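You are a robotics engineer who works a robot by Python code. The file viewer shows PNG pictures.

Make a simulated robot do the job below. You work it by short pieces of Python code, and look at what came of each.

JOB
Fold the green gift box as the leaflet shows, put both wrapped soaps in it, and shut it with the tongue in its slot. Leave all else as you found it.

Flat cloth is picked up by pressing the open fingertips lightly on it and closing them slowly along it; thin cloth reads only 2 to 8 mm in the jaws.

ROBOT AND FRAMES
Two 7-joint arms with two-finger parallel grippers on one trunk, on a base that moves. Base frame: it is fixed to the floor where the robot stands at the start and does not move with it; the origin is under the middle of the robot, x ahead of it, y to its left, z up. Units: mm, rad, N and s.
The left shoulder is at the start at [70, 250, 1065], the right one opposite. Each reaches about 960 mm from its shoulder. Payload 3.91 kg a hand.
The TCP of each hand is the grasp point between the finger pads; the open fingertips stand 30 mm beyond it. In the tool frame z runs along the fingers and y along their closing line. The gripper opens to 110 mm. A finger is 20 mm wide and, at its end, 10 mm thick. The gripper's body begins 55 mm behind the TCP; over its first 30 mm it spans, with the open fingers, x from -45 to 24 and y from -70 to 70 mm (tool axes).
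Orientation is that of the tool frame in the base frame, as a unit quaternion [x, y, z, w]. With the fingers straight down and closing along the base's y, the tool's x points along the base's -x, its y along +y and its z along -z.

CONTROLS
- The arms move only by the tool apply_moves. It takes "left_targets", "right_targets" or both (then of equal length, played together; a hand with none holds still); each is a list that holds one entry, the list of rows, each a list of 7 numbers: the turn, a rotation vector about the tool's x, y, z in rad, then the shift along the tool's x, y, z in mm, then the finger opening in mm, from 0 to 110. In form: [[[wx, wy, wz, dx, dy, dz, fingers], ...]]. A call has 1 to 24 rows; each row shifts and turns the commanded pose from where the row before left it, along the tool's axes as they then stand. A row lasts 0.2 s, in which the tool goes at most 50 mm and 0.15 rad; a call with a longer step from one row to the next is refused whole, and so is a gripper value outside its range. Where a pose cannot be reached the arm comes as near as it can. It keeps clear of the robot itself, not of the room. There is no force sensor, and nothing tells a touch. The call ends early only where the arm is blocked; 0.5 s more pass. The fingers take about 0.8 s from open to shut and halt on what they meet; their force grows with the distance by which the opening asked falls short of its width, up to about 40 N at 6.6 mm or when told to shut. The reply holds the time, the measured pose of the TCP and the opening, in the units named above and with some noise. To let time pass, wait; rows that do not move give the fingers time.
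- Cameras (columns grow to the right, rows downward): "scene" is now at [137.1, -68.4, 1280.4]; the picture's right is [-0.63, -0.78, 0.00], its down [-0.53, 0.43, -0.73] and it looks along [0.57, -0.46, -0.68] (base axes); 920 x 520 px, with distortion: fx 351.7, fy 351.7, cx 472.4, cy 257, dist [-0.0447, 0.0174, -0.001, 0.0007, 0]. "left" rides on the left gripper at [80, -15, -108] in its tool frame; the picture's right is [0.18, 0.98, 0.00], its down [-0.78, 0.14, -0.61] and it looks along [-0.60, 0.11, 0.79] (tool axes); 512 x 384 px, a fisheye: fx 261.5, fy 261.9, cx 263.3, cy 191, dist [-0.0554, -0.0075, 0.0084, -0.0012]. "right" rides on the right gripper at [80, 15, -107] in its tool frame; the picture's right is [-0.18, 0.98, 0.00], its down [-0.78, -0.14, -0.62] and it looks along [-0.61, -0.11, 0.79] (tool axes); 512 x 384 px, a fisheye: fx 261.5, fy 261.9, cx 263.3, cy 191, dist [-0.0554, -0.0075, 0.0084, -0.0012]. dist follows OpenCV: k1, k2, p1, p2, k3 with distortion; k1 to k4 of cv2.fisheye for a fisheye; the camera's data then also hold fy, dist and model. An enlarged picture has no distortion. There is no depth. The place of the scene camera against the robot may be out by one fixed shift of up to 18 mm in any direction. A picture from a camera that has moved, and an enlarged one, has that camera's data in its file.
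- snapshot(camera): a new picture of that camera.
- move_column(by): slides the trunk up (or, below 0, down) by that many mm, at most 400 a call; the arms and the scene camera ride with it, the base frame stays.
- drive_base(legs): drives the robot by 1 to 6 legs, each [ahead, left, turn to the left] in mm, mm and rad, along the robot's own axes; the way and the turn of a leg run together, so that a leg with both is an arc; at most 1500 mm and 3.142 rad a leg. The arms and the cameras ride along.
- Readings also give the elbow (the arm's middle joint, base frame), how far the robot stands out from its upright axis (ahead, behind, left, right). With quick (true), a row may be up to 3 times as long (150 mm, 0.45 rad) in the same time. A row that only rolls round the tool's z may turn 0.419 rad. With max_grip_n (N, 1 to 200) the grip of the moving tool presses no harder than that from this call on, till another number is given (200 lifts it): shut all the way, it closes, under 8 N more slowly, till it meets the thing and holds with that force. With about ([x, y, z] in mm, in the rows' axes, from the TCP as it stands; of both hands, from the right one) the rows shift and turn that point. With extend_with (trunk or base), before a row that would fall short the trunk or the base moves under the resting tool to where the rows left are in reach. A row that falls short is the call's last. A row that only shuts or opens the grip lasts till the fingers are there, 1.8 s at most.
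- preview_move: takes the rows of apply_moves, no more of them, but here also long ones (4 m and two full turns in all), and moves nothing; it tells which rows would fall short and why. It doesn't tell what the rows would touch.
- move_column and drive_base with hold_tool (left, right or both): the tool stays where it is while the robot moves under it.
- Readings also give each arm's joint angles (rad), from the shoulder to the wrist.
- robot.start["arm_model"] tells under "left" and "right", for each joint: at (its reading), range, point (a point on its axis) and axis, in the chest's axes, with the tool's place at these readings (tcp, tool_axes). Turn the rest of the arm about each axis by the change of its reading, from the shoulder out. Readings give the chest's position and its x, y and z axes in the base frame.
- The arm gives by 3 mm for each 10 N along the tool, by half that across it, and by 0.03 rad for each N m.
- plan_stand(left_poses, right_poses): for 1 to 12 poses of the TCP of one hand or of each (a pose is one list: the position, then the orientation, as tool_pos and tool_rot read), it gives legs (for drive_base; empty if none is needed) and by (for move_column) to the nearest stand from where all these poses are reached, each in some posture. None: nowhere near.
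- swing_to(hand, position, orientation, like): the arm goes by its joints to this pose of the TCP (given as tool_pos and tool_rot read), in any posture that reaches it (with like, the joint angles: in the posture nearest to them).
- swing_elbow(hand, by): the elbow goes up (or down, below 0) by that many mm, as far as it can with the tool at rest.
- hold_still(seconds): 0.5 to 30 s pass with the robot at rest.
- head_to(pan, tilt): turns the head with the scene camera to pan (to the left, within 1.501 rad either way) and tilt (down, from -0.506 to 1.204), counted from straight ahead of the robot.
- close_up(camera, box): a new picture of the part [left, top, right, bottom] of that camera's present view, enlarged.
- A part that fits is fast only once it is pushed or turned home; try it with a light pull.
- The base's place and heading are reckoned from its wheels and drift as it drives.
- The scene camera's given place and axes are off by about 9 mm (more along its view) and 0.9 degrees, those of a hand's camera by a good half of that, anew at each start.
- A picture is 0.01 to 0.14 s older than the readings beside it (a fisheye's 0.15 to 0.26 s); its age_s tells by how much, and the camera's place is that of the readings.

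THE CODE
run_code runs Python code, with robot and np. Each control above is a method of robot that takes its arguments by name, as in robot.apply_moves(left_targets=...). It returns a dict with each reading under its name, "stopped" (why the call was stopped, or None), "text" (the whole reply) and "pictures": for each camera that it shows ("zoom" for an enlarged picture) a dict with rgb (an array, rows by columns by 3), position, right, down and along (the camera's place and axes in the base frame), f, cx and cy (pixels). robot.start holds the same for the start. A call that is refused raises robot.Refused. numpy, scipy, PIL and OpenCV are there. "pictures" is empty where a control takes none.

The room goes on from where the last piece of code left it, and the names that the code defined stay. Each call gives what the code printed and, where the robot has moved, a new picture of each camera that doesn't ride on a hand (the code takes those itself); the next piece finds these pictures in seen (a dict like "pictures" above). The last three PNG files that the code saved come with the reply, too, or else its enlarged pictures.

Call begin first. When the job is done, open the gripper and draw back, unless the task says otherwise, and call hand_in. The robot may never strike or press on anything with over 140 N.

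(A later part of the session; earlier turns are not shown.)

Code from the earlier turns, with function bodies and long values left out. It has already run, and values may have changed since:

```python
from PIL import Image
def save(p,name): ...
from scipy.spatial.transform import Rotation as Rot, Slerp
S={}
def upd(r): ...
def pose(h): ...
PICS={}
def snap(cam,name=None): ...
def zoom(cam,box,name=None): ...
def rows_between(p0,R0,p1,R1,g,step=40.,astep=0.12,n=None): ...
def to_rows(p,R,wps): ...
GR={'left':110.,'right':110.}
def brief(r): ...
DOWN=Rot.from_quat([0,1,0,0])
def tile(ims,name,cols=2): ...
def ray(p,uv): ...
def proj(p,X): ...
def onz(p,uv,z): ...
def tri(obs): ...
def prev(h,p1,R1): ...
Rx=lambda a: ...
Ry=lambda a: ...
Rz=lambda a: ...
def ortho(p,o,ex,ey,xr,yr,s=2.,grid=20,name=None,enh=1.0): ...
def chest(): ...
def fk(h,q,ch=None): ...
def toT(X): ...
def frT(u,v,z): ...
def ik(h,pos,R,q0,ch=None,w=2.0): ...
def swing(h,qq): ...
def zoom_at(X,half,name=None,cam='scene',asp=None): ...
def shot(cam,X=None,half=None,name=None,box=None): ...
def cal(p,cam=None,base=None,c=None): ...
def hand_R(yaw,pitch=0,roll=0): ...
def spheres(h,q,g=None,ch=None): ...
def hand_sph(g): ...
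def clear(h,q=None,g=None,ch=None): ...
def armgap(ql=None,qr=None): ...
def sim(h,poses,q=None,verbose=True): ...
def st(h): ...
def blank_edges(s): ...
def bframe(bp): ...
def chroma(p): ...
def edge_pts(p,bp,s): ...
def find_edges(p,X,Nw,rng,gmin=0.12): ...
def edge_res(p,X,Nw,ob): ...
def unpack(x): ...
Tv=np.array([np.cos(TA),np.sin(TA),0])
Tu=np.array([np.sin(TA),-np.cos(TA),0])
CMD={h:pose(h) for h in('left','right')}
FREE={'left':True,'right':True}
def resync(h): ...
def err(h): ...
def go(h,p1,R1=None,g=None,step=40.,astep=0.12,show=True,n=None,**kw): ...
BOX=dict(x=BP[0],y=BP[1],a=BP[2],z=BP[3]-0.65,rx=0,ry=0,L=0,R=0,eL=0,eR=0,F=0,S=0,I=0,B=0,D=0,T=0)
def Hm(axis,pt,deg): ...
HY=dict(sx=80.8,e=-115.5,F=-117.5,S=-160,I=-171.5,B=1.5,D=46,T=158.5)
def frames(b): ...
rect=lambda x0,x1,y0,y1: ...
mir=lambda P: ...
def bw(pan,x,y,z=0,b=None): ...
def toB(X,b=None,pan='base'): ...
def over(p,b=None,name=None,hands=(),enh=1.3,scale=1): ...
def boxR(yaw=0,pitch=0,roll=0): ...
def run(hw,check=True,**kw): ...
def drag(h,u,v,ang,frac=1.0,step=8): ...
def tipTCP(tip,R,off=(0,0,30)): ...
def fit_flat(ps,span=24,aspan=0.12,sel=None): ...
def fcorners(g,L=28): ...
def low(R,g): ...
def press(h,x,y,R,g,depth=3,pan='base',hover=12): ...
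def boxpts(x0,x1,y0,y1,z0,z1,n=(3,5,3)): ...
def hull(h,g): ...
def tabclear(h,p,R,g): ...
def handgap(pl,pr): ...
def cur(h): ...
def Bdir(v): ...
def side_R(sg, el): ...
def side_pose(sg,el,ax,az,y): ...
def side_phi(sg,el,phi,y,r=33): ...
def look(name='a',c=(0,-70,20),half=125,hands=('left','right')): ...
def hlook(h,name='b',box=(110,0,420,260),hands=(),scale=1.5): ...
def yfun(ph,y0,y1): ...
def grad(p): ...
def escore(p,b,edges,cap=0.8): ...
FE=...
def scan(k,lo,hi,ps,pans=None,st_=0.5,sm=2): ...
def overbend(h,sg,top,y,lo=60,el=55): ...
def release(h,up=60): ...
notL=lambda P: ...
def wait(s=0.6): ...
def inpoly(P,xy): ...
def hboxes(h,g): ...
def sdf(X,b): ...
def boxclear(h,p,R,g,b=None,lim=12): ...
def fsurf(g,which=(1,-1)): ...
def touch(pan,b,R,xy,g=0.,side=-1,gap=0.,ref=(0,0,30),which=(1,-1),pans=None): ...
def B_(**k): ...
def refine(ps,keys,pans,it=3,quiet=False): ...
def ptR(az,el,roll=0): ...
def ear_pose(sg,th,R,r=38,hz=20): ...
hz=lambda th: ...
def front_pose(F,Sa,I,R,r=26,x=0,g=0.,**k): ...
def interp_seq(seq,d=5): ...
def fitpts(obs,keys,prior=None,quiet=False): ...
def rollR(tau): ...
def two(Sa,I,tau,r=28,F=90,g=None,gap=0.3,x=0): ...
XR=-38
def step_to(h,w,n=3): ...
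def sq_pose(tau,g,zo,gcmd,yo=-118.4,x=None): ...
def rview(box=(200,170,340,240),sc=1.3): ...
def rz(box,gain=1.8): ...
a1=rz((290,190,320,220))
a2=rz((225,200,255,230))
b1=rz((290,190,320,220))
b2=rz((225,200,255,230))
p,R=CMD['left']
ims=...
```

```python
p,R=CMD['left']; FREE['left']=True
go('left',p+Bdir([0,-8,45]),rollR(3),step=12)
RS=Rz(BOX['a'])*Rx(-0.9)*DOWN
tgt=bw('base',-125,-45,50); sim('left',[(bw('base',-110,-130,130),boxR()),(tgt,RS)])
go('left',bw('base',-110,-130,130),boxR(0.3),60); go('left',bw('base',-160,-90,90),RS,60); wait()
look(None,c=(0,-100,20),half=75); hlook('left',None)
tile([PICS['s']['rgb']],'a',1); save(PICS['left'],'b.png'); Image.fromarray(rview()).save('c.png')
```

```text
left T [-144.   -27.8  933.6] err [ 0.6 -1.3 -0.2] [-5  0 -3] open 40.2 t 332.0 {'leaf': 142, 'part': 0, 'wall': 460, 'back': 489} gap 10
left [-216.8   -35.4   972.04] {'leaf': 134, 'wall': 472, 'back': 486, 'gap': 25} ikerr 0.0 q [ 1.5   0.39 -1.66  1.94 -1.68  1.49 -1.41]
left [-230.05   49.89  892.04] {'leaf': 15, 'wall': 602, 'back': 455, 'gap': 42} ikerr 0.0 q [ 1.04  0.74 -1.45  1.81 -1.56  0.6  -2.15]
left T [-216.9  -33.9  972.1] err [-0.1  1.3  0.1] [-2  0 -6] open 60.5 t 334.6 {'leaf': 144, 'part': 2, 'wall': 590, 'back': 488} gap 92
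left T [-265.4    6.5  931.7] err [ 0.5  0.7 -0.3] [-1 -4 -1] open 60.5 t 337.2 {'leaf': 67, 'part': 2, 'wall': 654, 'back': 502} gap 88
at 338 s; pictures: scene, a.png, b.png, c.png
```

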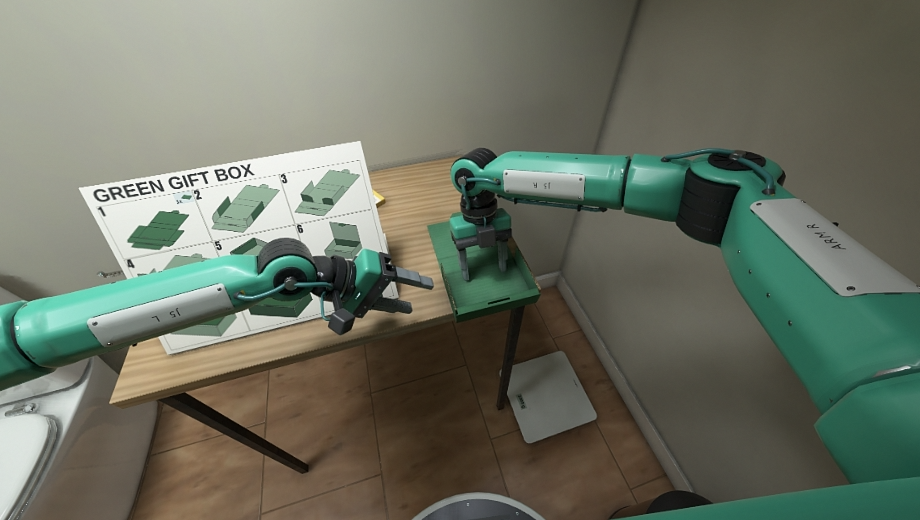

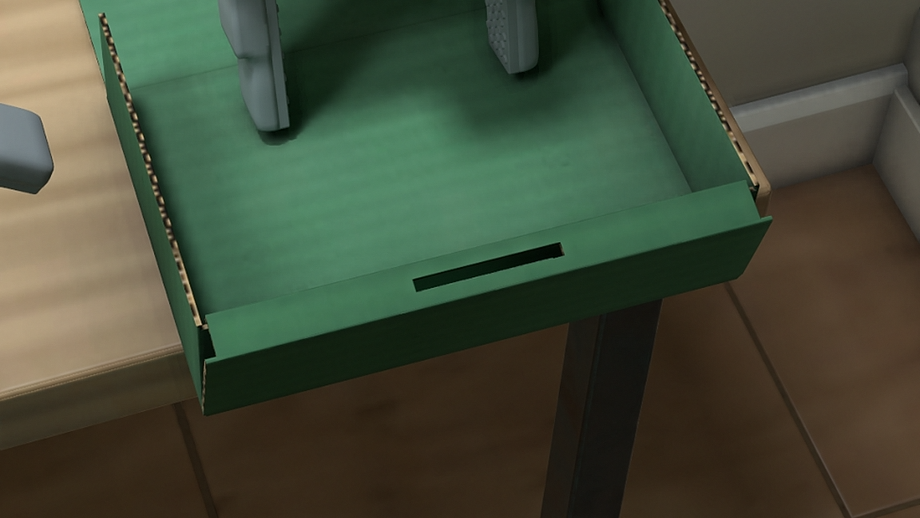

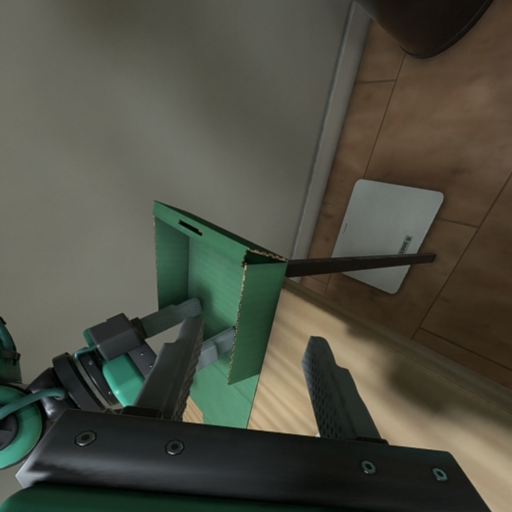

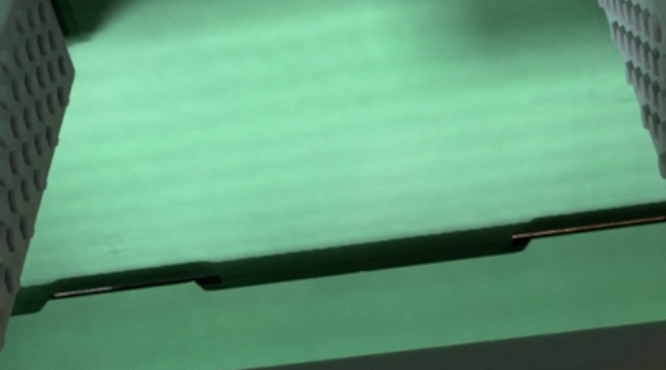

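```python
ps=PICS['s']; pl=PICS['left']
BOX.update(F=80,S=90,I=75)
fitpts([(ps,'F',(-82,-117.5),(204,414)),(ps,'F',(-82,-160),(206,361)),(ps,'F',(82,-160),(771,218)),(ps,'S',(-78.7,-171.5),(208,315)),(ps,'S',(78.7,-171.5),(748,182)),(ps,'L',(-123,0),(104,14)),(ps,'L',(-123,-115.5),(200,327)),(ps,'R',(123,-115.5),(755,189)),(ps,'base',(-80.8,1.5),(107,96)),
 (pl,'F',(-82,-160),(244,250)),(pl,'F',(-82,-117.5),(287,261)),(pl,'L',(-123,-115.5),(246,264)),(pl,'S',(-78.7,-171.5),(241,263)),(pl,'L',(-123,0),(228,384))],['x','y','a','F','S','L','R'],prior=0.1)
for I in (60,70,80,90): print(I,toB(bw('I',31,-214,b=B_(I=I))))
over(ps,name='a'); p=shot('left',box=(215,95,315,165)); over(p,name='b',scale=1.5,enh=1.8);
```

```text
{'x': 489.1, 'y': -392.1, 'a': -0.141, 'F': 78.9, 'S': 90.3, 'L': 88.9, 'R': 89.5} res mm [-0.1  0.4  0.1 -0.2  0.3 -0.5 -0.3  0.9 -0.6  0.4 -1.2  0.1 -0.6  0.2 -0.  -0.4  1.1  0.3  2.5 -0.4 -0.8 -1.2 -1.5  0.2 -1.1  1.2 -2.1  0.5]
60 [ 31.   -86.61  11.68]
70 [ 31.   -92.62   7.34]
80 [ 31.   -99.29   4.12]
90 [  31.   -106.42    2.11]
at 338 s; pictures: a.png, b.png
```

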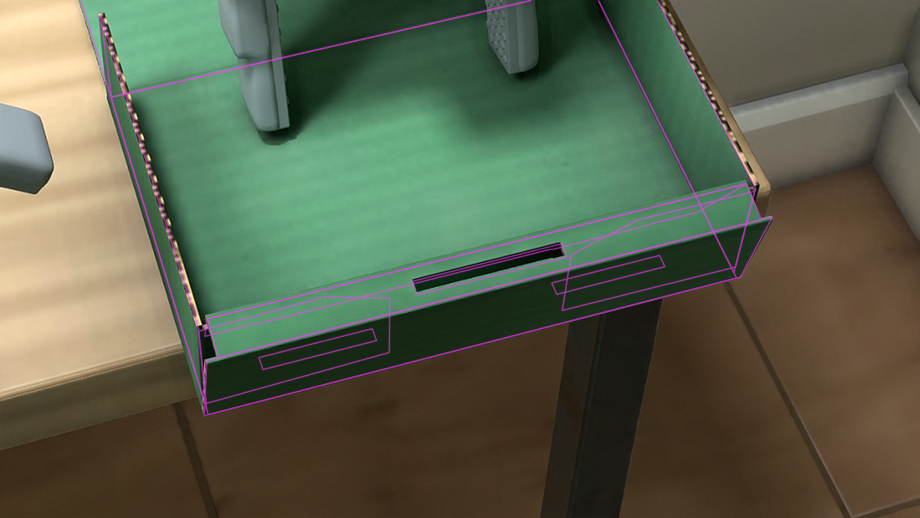

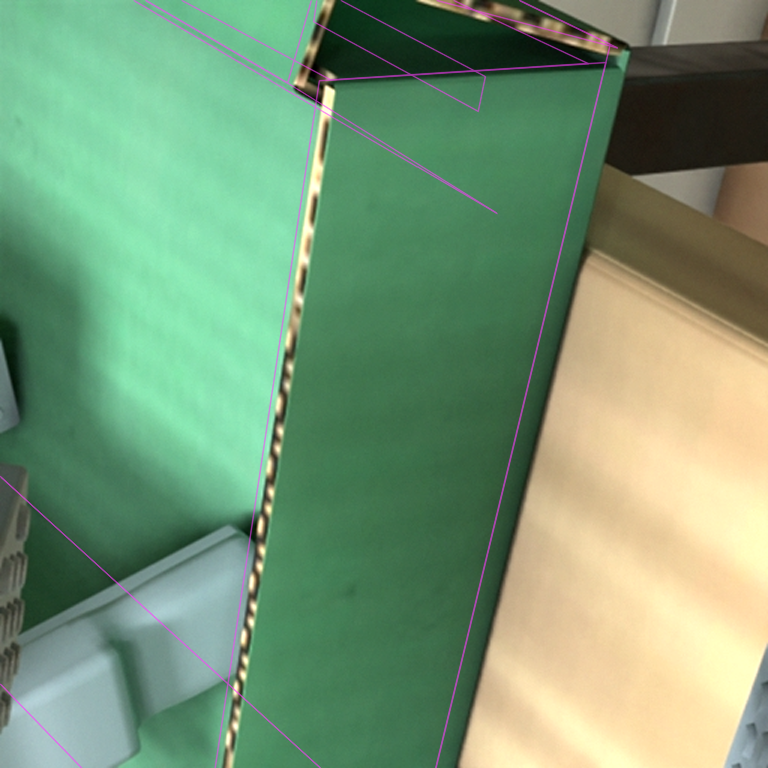

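```python
BOX['I']=74
def wall_grip(tau,g,ztip,gcmd,x=None,F=None):
    """outer pad flat-ish on the front wall (leaning by tau about the front crease); fingertip ztip up the wall"""
    R=rollR(tau); b=B_(F=90-tau if F is None else F)
    return bw('F',XR if x is None else x,HY['F']-ztip,-0.9,b=b)-R.apply([0,g/2,30]),R,gcmd
w=wall_grip(9,15,9,42)
go('left',bw('base',-110,-130,130),boxR(0.3),42,show=False)
go('left',w[0]+Bdir([0,-6,60]),w[1],42,show=False); st('left')
print(boxclear('left',w[0]+Bdir([0,3,0]),w[1],42))
go('left',w[0]+Bdir([0,3,0]),step=15); FREE['left']=False
run({'left':[(w[0]+Bdir([0,3,0]),w[1],26)]*2+[(w[0]+Bdir([0,1,0]),w[1],18)]*3},max_grip_n=20)
w=wall_grip(9,12,9,9.5); run({'left':rows_between(*CMD['left'],*w,n=4)}); wait()
def stat(h='left'): print('open',S[h+'_opening'],'err',err(h)[0].round(1),np.round(err(h)[1]*1000),'t',S['time'])
stat()
tabs=lambda:[rz((225,200,255,230))[250:450],rz((290,190,320,220))[250:450]]
ims=tabs()
w=wall_grip(0,12,9,9.5); run({'left':rows_between(*CMD['left'],*w,n=7)}); wait(); stat(); ims+=tabs()
tile(ims,'a'); BOX.update(F=90,S=90,I=90); hlook('left',scale=1.3);
```

```text
left q [1.403, 0.206, -1.634, 1.82, -1.911, 1.559, 0.241] elbowT [-505.    9. 1153.] tcpT [-145.2  -30.4  941. ] {'leaf': 142, 'part': 0, 'wall': 459, 'back': 487} gap 13
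['F:F+ 9.2', 'S:F+ 9.2', 'I:f- 8.6']
left T [-143.8  -20.5  881.7] err [0.2 0.3 0.1] [ 2  1 -1] open 42.4 t 344.5 {'leaf': 132, 'part': 0, 'wall': 459, 'back': 494} gap 29
open 13.0 err [-1.9  0.7  0.1] [ 4. -6. -1.] t 347.8
open 13.0 err [ 1.  -0.9 -0. ] [ 1. -7. -2.] t 350.1
at 350 s; pictures: scene, a.png, b.png
```

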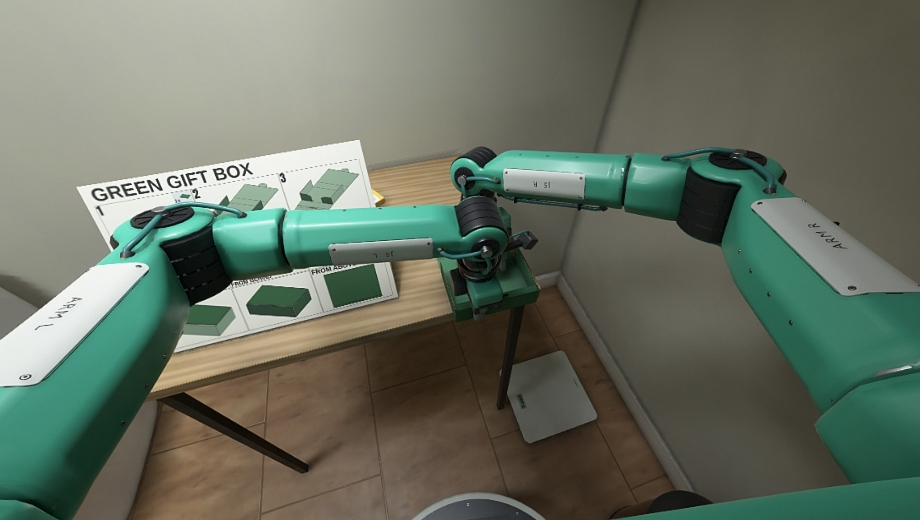

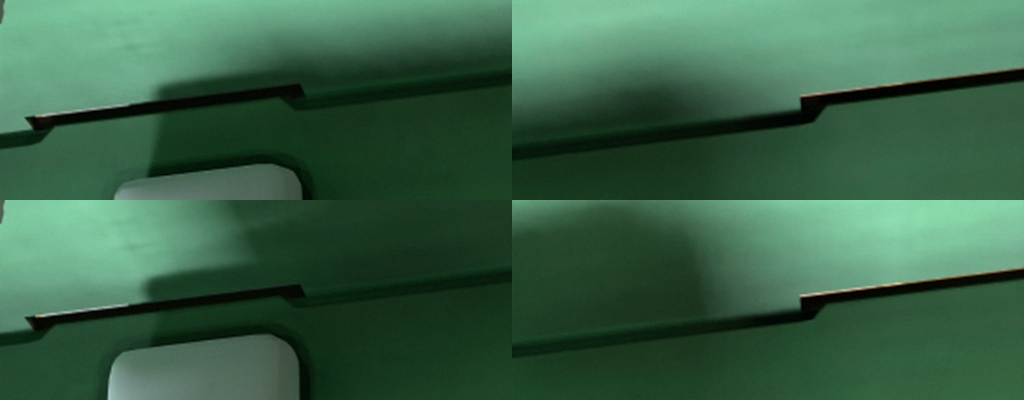

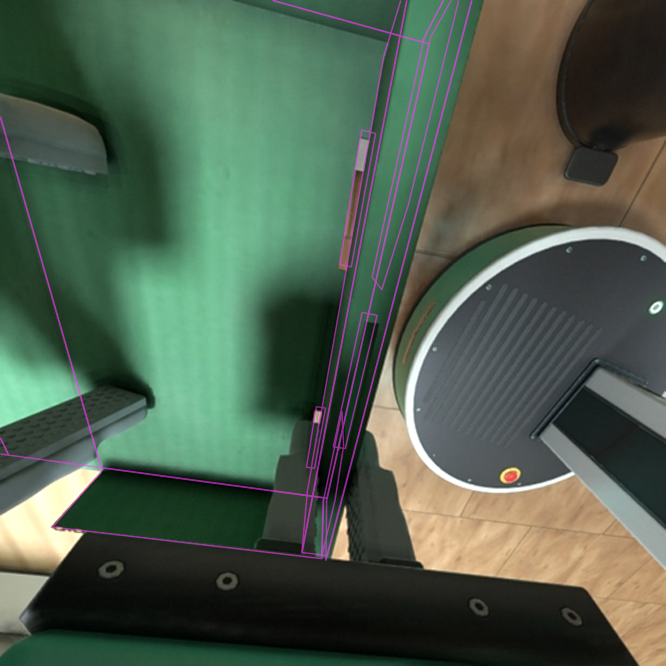

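```python
def lz(X,half=14):
    p=shot('left',X,half); return np.clip(p['rgb']*1.3,0,255).astype(np.uint8)
def nudge(h,d=(0,0,0),rot=0,about=None,g=None,n=3,**kw):
    p,R=CMD[h]; Q=Rot.from_rotvec(Bdir([1,0,0])*np.radians(rot)); c=p if about is None else bw('base',*about)
    run({h:rows_between(p,R,c+Q.apply(p-c)+Bdir(d),Q*R,GR[h] if g is None else g,n=n)},**kw); wait(0.6); stat(h)
ims=[];L=[]
nudge('left',(0,2,0)); ims+=tabs(); L.append(lz(bw('base',45,-106,0),25))
nudge('left',(0,0.5,0),rot=-3,about=(XR,-112,20)); ims+=tabs(); L.append(lz(bw('base',45,-106,0),25))
tile(ims,'a'); tile(L,'b')
```

```text
open 12.7 err [-1.5 -0.2  0.1] [ 3. -0. -5.] t 351.7
open 12.5 err [-0.6 -1.   0.6] [ 0. -3. -4.] t 353.2
at 353 s; pictures: scene, a.png, b.png
```

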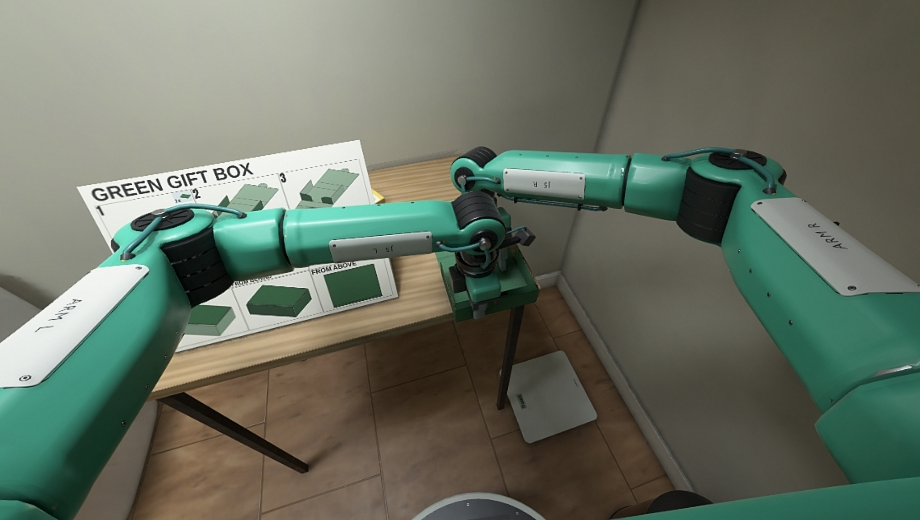

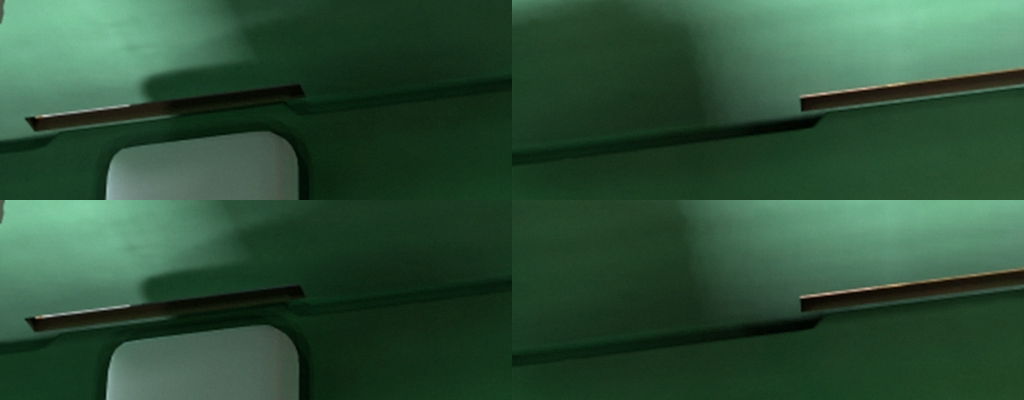

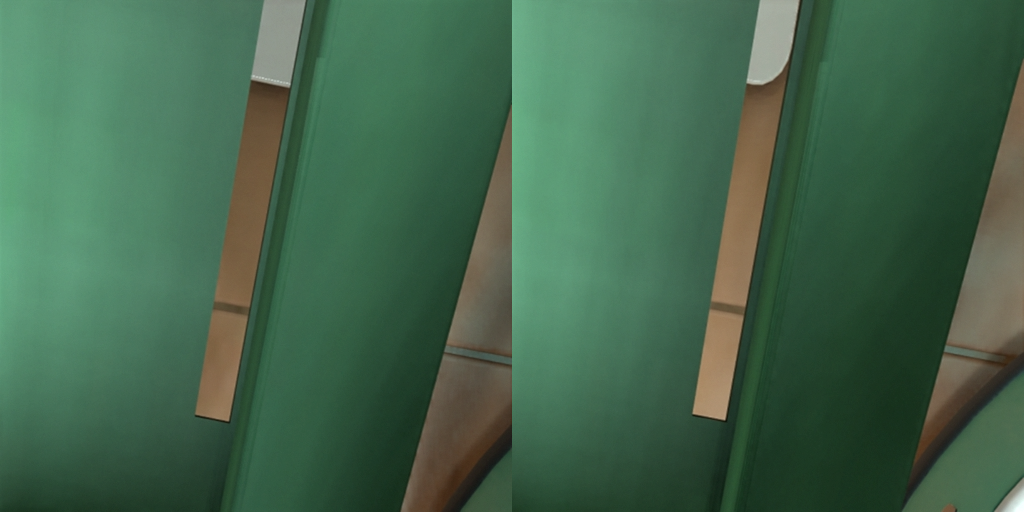

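```python
nudge('left',rot=3,about=(XR,-112,20)); ims=tabs()
wait(30); stat(); ims+=tabs()
nudge('left',(0,2.0,0),g=16.5,max_grip_n=200); ims+=tabs(); L=[lz(bw('base',45,-106,0),25)]
nudge('left',(0,3,0),g=22.5); ims+=tabs(); L.append(lz(bw('base',45,-106,0),25))
tile(ims,'a'); tile(L,'b')
```

```text
open 12.5 err [-0.8 -0.8  0.5] [ 3.  8. -5.] t 354.6
open 12.5 err [-0.8 -0.5  0.5] [ 3.  3. -7.] t 384.6
open 17.1 err [-0.8 -0.1 -0.8] [ 3.  3. -7.] t 385.9
open 23.2 err [ 0.9 -1.1 -0.9] [-0. -3. -4.] t 387.4
at 387 s; pictures: scene, a.png, b.png
```

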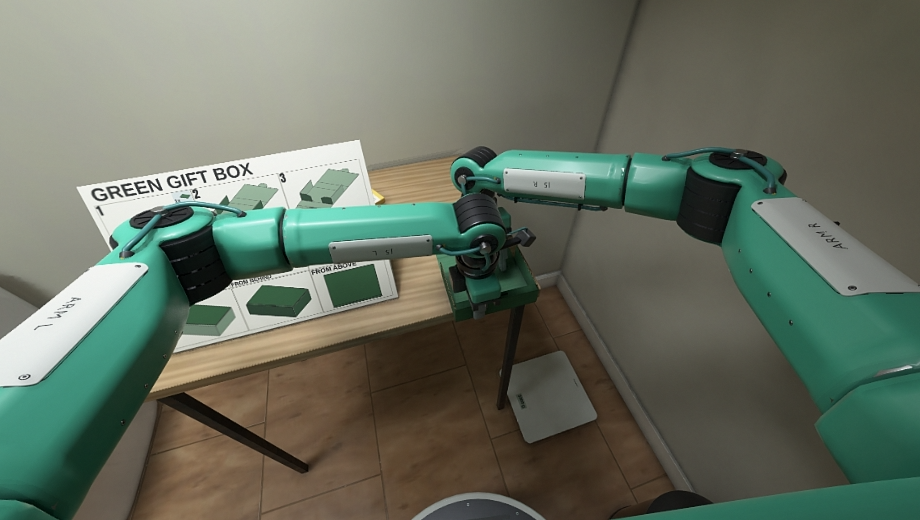

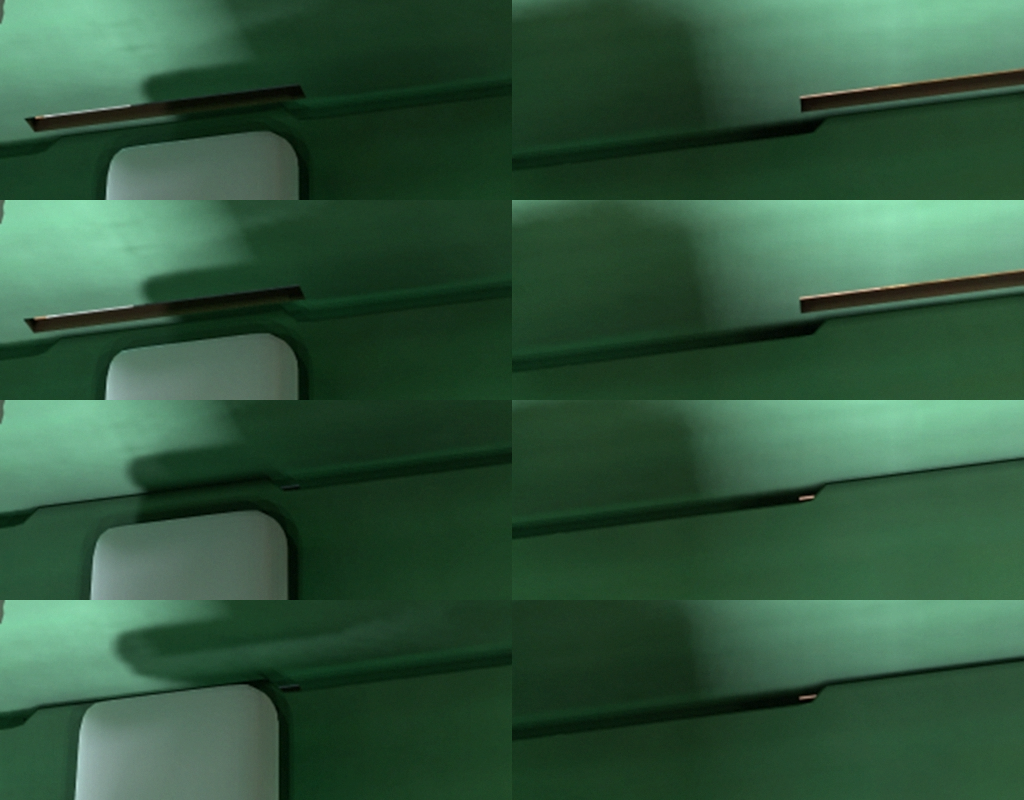

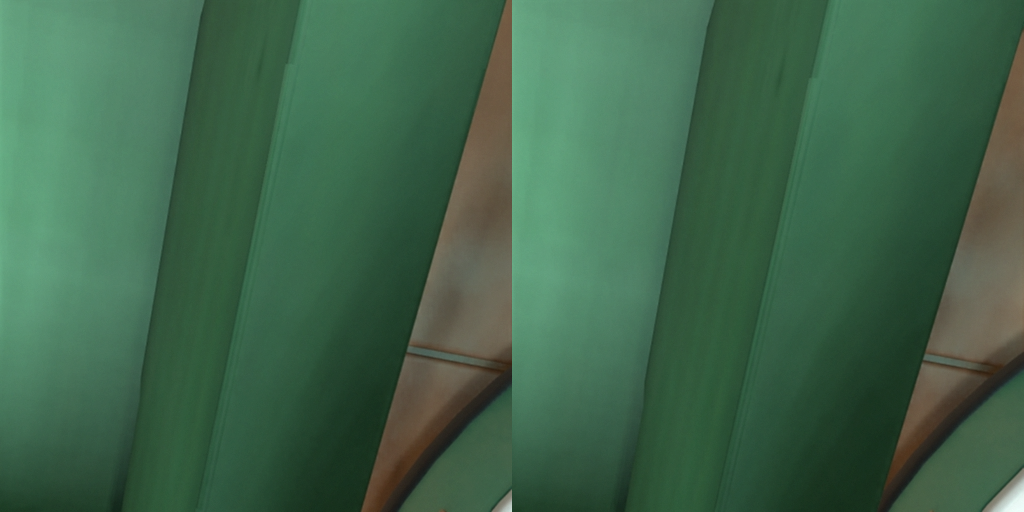

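```python
nudge('left',(0,-7,0),g=42); ims=tabs(); FREE['left']=True
def left_away():
    go('left',CMD['left'][0]+Bdir([0,-6,50]),rollR(3),step=15,show=False)
    go('left',bw('base',-190,-150,120),rollR(0),show=False); wait()
left_away(); ims+=tabs(); tile(ims,'b')
look(None,c=(0,-100,20),half=75); ps=PICS['s']
BOX.update(F=80,S=90,I=80)
FE['Ft']=[('F',(-82,-160),(82,-160))]; FE['St']=[('S',(-78.7,-171.5),(78.7,-171.5))]; FE['Fb']=[('F',(-82,-117.5),(82,-117.5))]
refine([ps],['F','S','L','R'],['F','Ft','S','St','L','R'])
save(ps,'a.png')
```

```text
open 41.9 err [-0.1  1.1 -1.2] [-0. -3. -4.] t 388.8
refine {'F': 0.0, 'S': -12.6, 'L': 1.2, 'R': 0.0} T [-103.7   92.5  842. ] ang -0.02 {'L': 90.1, 'R': 89.5, 'eL': 90.6, 'eR': 90.1, 'F': 80.0, 'S': 77.4, 'I': 80.0, 'B': 0.0, 'D': 0.0, 'T': 0.0}
at 392 s; pictures: scene, b.png, a.png
```

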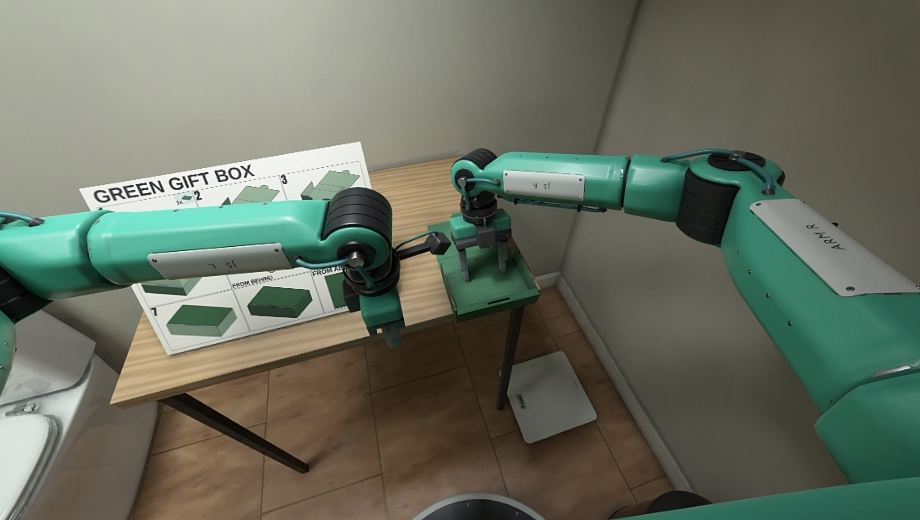

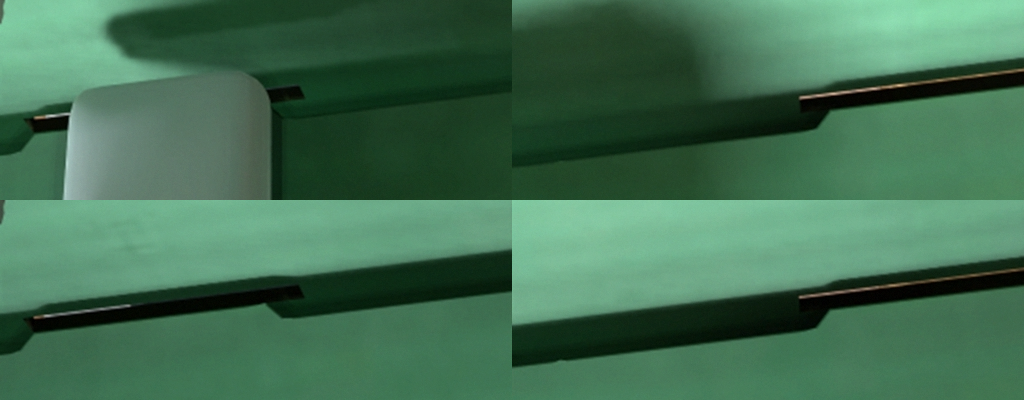

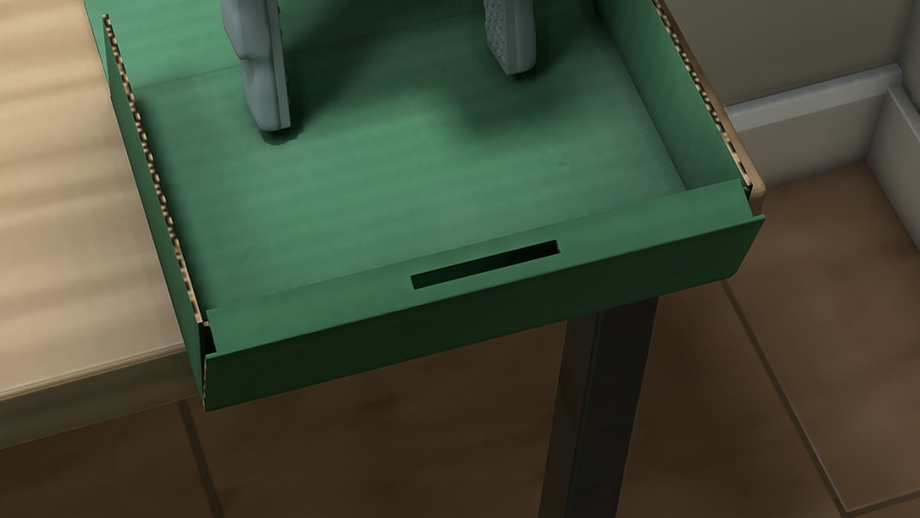

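```python
BOX.update(F=80,S=90,I=78)
w=wall_grip(9,15,22,42)
go('left',w[0]+Bdir([0,-6,50]),w[1],42,show=False)
go('left',w[0]+Bdir([0,3,0]),step=15,show=False); FREE['left']=False
run({'left':[(w[0]+Bdir([0,3,0]),w[1],26)]*2+[(w[0]+Bdir([0,1,0]),w[1],18)]*3},max_grip_n=20)
w=wall_grip(0,13,22,17); w=(w[0]+Bdir([0,1.5+1.8,0]),w[1],17.)
run({'left':rows_between(*CMD['left'],*w,n=6)}); wait(); stat(); ims=tabs()
nudge('left',(0,-1.8,0),g=10.5); ims+=tabs()
tile(ims,'a'); Image.fromarray(lz(bw('base',45,-106,0),25)).save('b.png')
```

```text
open 17.6 err [-0.1  1.   0.2] [3. 3. 0.] t 397.8
open 12.7 err [-0.6  0.9  0.5] [ 3.  3. -5.] t 399.7
at 400 s; pictures: scene, a.png, b.png
```

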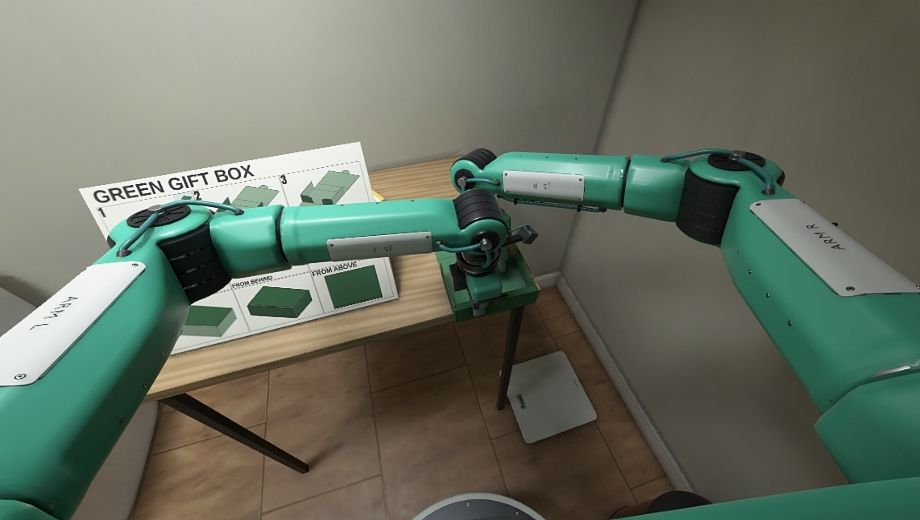

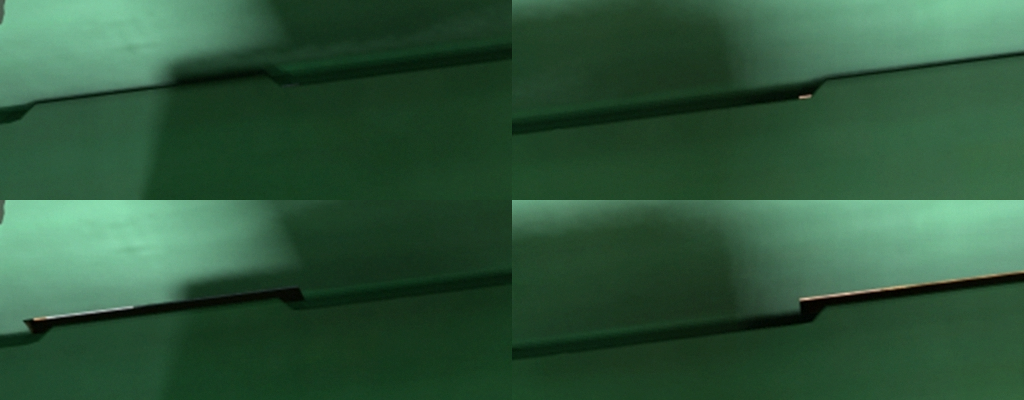

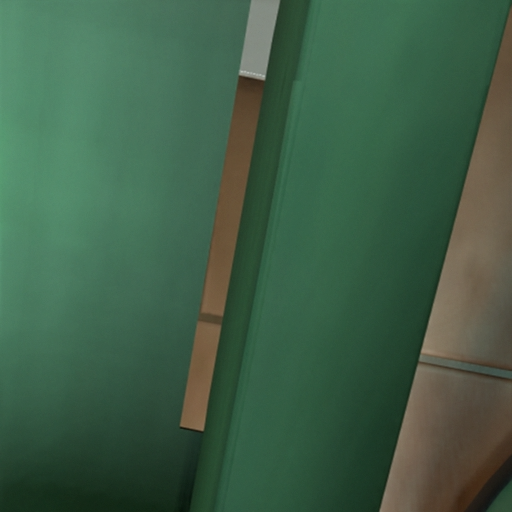

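```python
ims=[];L=[]
def both():
    global ims,L
    ims+=tabs(); L.append(lz(bw('base',45,-106,0),25)[150:500,100:400])
nudge('left',(0,1.5,0)); both()
nudge('left',(0,0.5,-4)); both()
nudge('left',(0,0.5,-4)); both()
print(err('right'))
tile(ims,'a'); tile(L,'b',3)
```

```text
open 12.7 err [ 1.3 -0.2 -0.4] [ 2.  4. -4.] t 400.9
open 12.8 err [ 1.5 -0.3  3.5] [ 0.  6. -2.] t 402.4
open 12.9 err [-0.5 -0.7  6.3] [-1.  7. -7.] t 404.0
(array([-0.18,  0.85,  4.07]), array([-0.  , -0.01, -0.  ]))
at 404 s; pictures: scene, a.png, b.png
```

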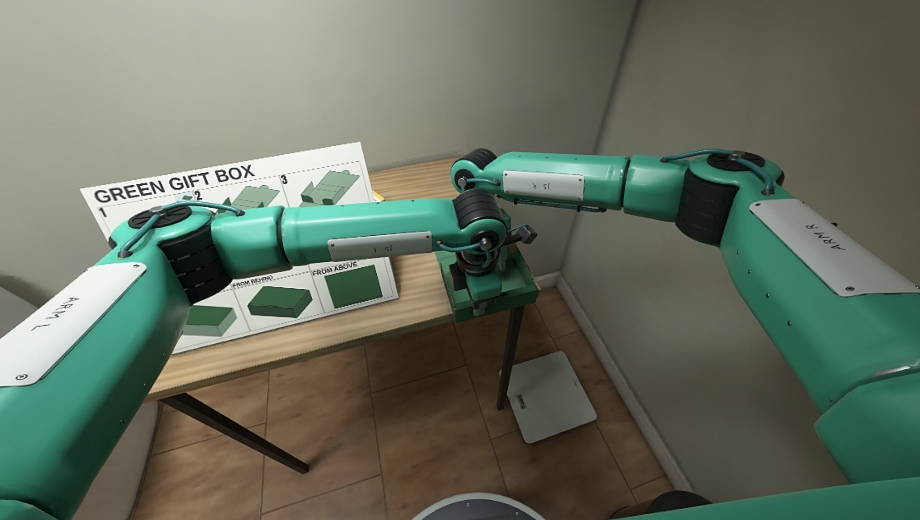

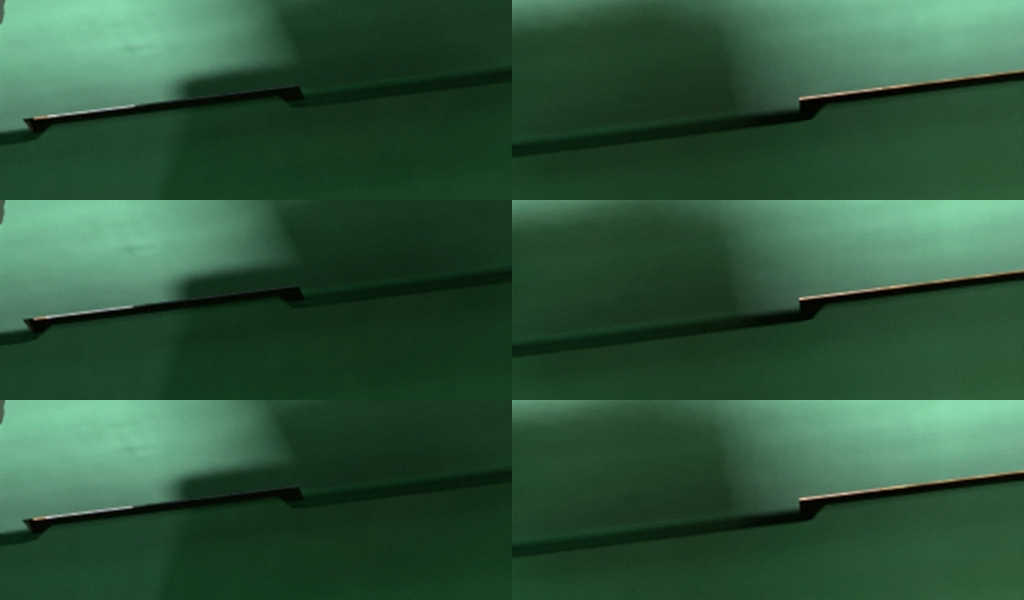

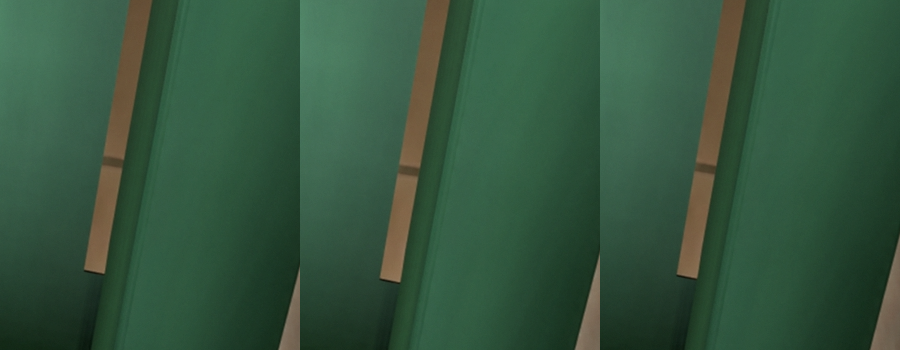

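```python
ims=[];L=[]
nudge('left',(0,0,7.5))
nudge('left',(0,0.8,0),rot=-3,about=(XR,-112,42)); both()
nudge('left',(0,0.8,0),rot=-3,about=(XR,-112,42)); both()
nudge('left',(0,0.5,0),rot=-2,about=(XR,-112,42)); both()
print(err('right'),handgap(cur('left'),cur('right')))
tile(ims,'a'); tile(L,'b',3)
```

```text
open 12.9 err [-0.7 -0.3 -0.8] [ 1.  8. -7.] t 405.3
open 12.8 err [ 0.9 -1.3  0.6] [ 2. -1. -7.] t 406.8
open 12.8 err [-0.2 -0.9  0.8] [-0. -1. -3.] t 408.3
open 12.7 err [-0.  -0.6  0.1] [ 1. -1. -8.] t 410.0
(array([-0.14,  1.36,  4.27]), array([-0.  , -0.01, -0.  ])) 1.308270235039495
at 410 s; pictures: scene, a.png, b.png
```

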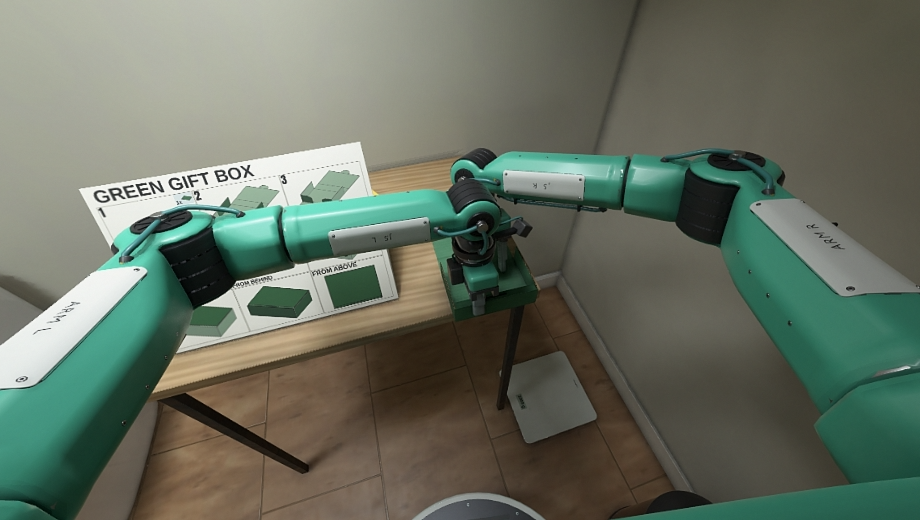

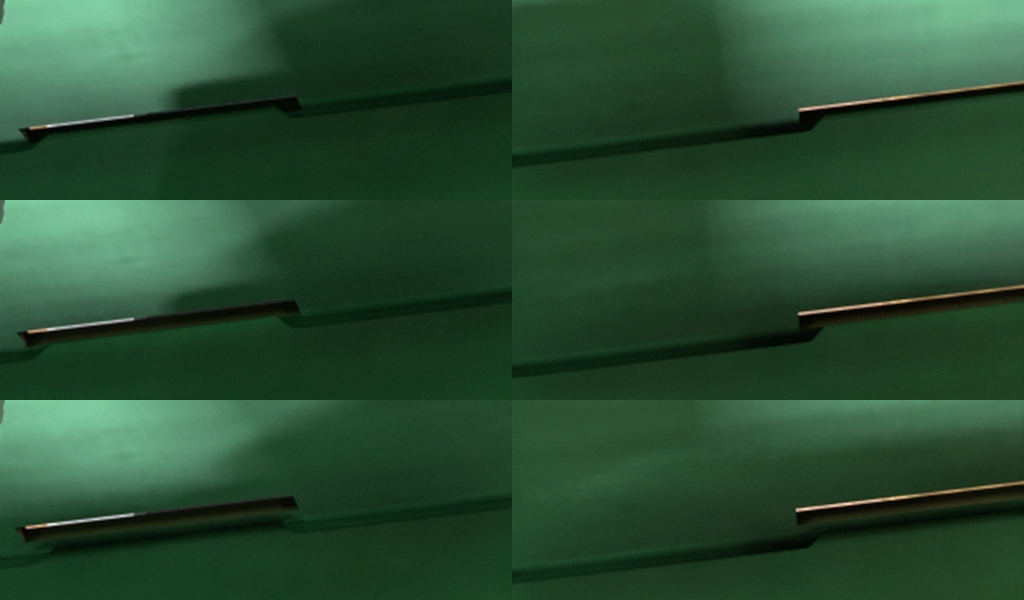

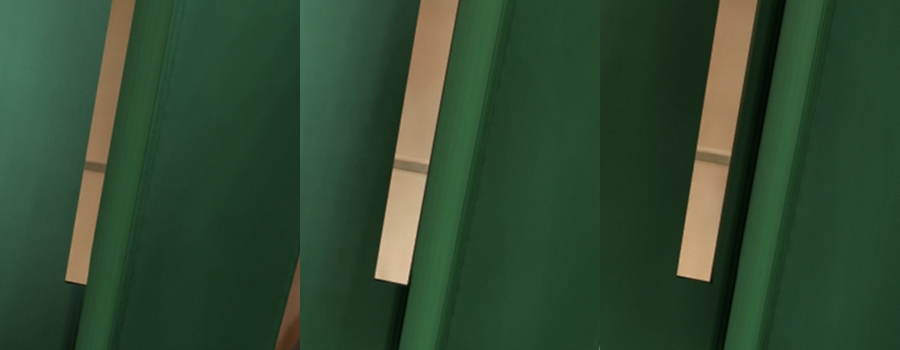

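```python
ims=[];L=[]
nudge('left',(0,-2.6,0),rot=8,about=(XR,-112,42),n=5); both()
nudge('left',(0,2.2,0),g=17.5,max_grip_n=200); both()
nudge('left',(0,3,0),g=23.5); both()
tile(ims,'a'); tile(L,'b',3)
```

```text
open 12.7 err [ 0.1 -0.6 -0. ] [-1.  4. -7.] t 411.8
open 17.9 err [-0.3 -0.6 -0.1] [ 0.  6. -7.] t 413.4
open 24.2 err [-1.  -1.  -0.4] [-2. -1. -7.] t 415.0
at 415 s; pictures: scene, a.png, b.png
```

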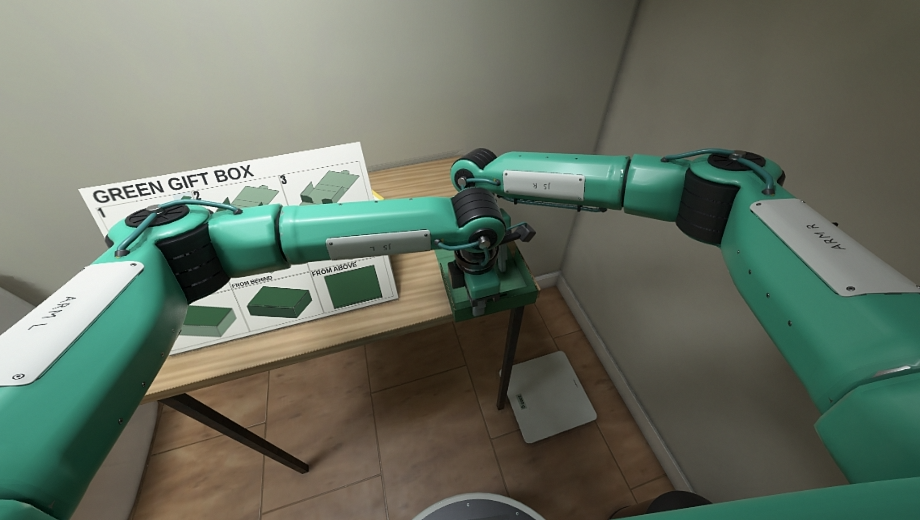

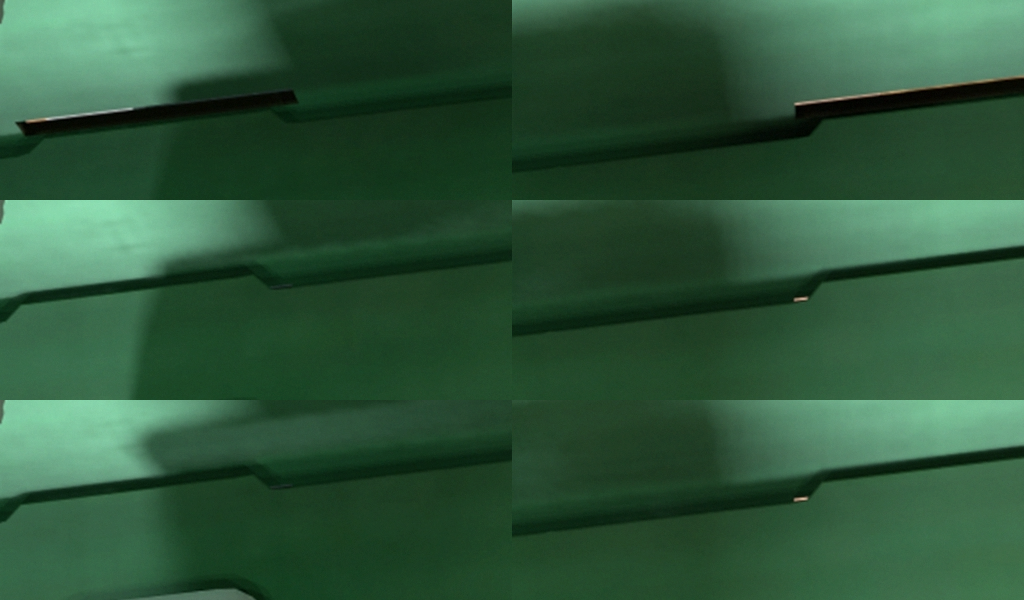

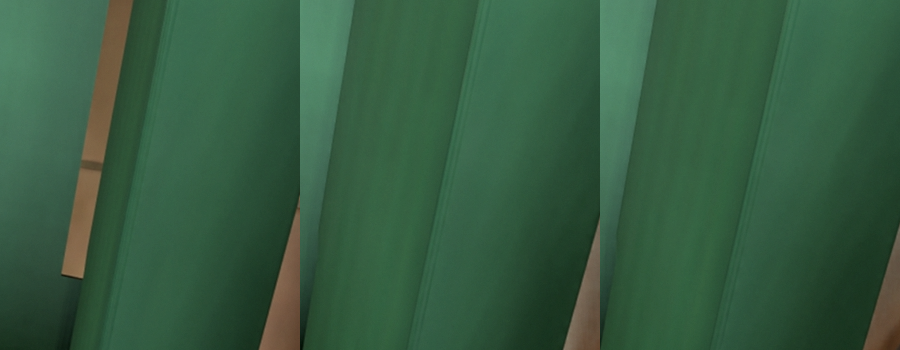

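```python
nudge('left',(0,-5.2,-6),g=23.5)
nudge('left',g=10.5,max_grip_n=15)
print(toB(CMD['left'][0]+CMD['left'][1].apply([0,0,30])))
go('right',CMD['right'][0]+[0,0,9],step=4,show=False); FREE['right']=True
go('right',CMD['right'][0]+Bdir([0,25,60]),step=25)
RP=Rz(BOX['a'])*Rx(np.radians(52))*Rz(-np.pi+0.001)*DOWN; print(RP.apply([0,0,1])@Tu,RP.apply([1,0,0])@Tv)
def slide(h,d,ang=0,lift=1.0):
    p,R=CMD[h]; d=d[0]*Tu+d[1]*Tv; Q=Rz(ang)
    W=[(p+[0,0,lift],R,GR[h])]+rows_between(p+[0,0,lift],R,p+d+[0,0,lift],Q*R,GR[h],8,0.04)+[(p+d,Q*R,GR[h])]
    run({h:W}); o=np.array([BOX['x'],BOX['y'],p[2]]); o=p+d+Q.apply(o-p); BOX['x'],BOX['y']=o[:2]; BOX['a']+=ang
slide('left',(0,45)); wait(); stat()
BOX.update(F=90,S=88,I=92)
look('a'); hlook('right');
```

```text
open 23.9 err [ 0.4 -0.8 -1.1] [-2. -4. -7.] t 416.5
open 13.4 err [ 0.9 -1.  -0.6] [ 2.  4. -4.] t 419.2
[ -38.   -108.41   15.7 ]
right T [-99.2 104.9 939.4] err [-0.8  0.4  1. ] [ 0  0 -1] open 70.0 t 421.9 {'leaf': 116, 'part': 2, 'wall': 238, 'back': 304} gap 42
-0.7878601151488516 0.9998203746959874
open 13.4 err [0.1 0.7 0.5] [-1.  2.  3.] t 424.4
at 424 s; pictures: scene, a.png, b.png
```

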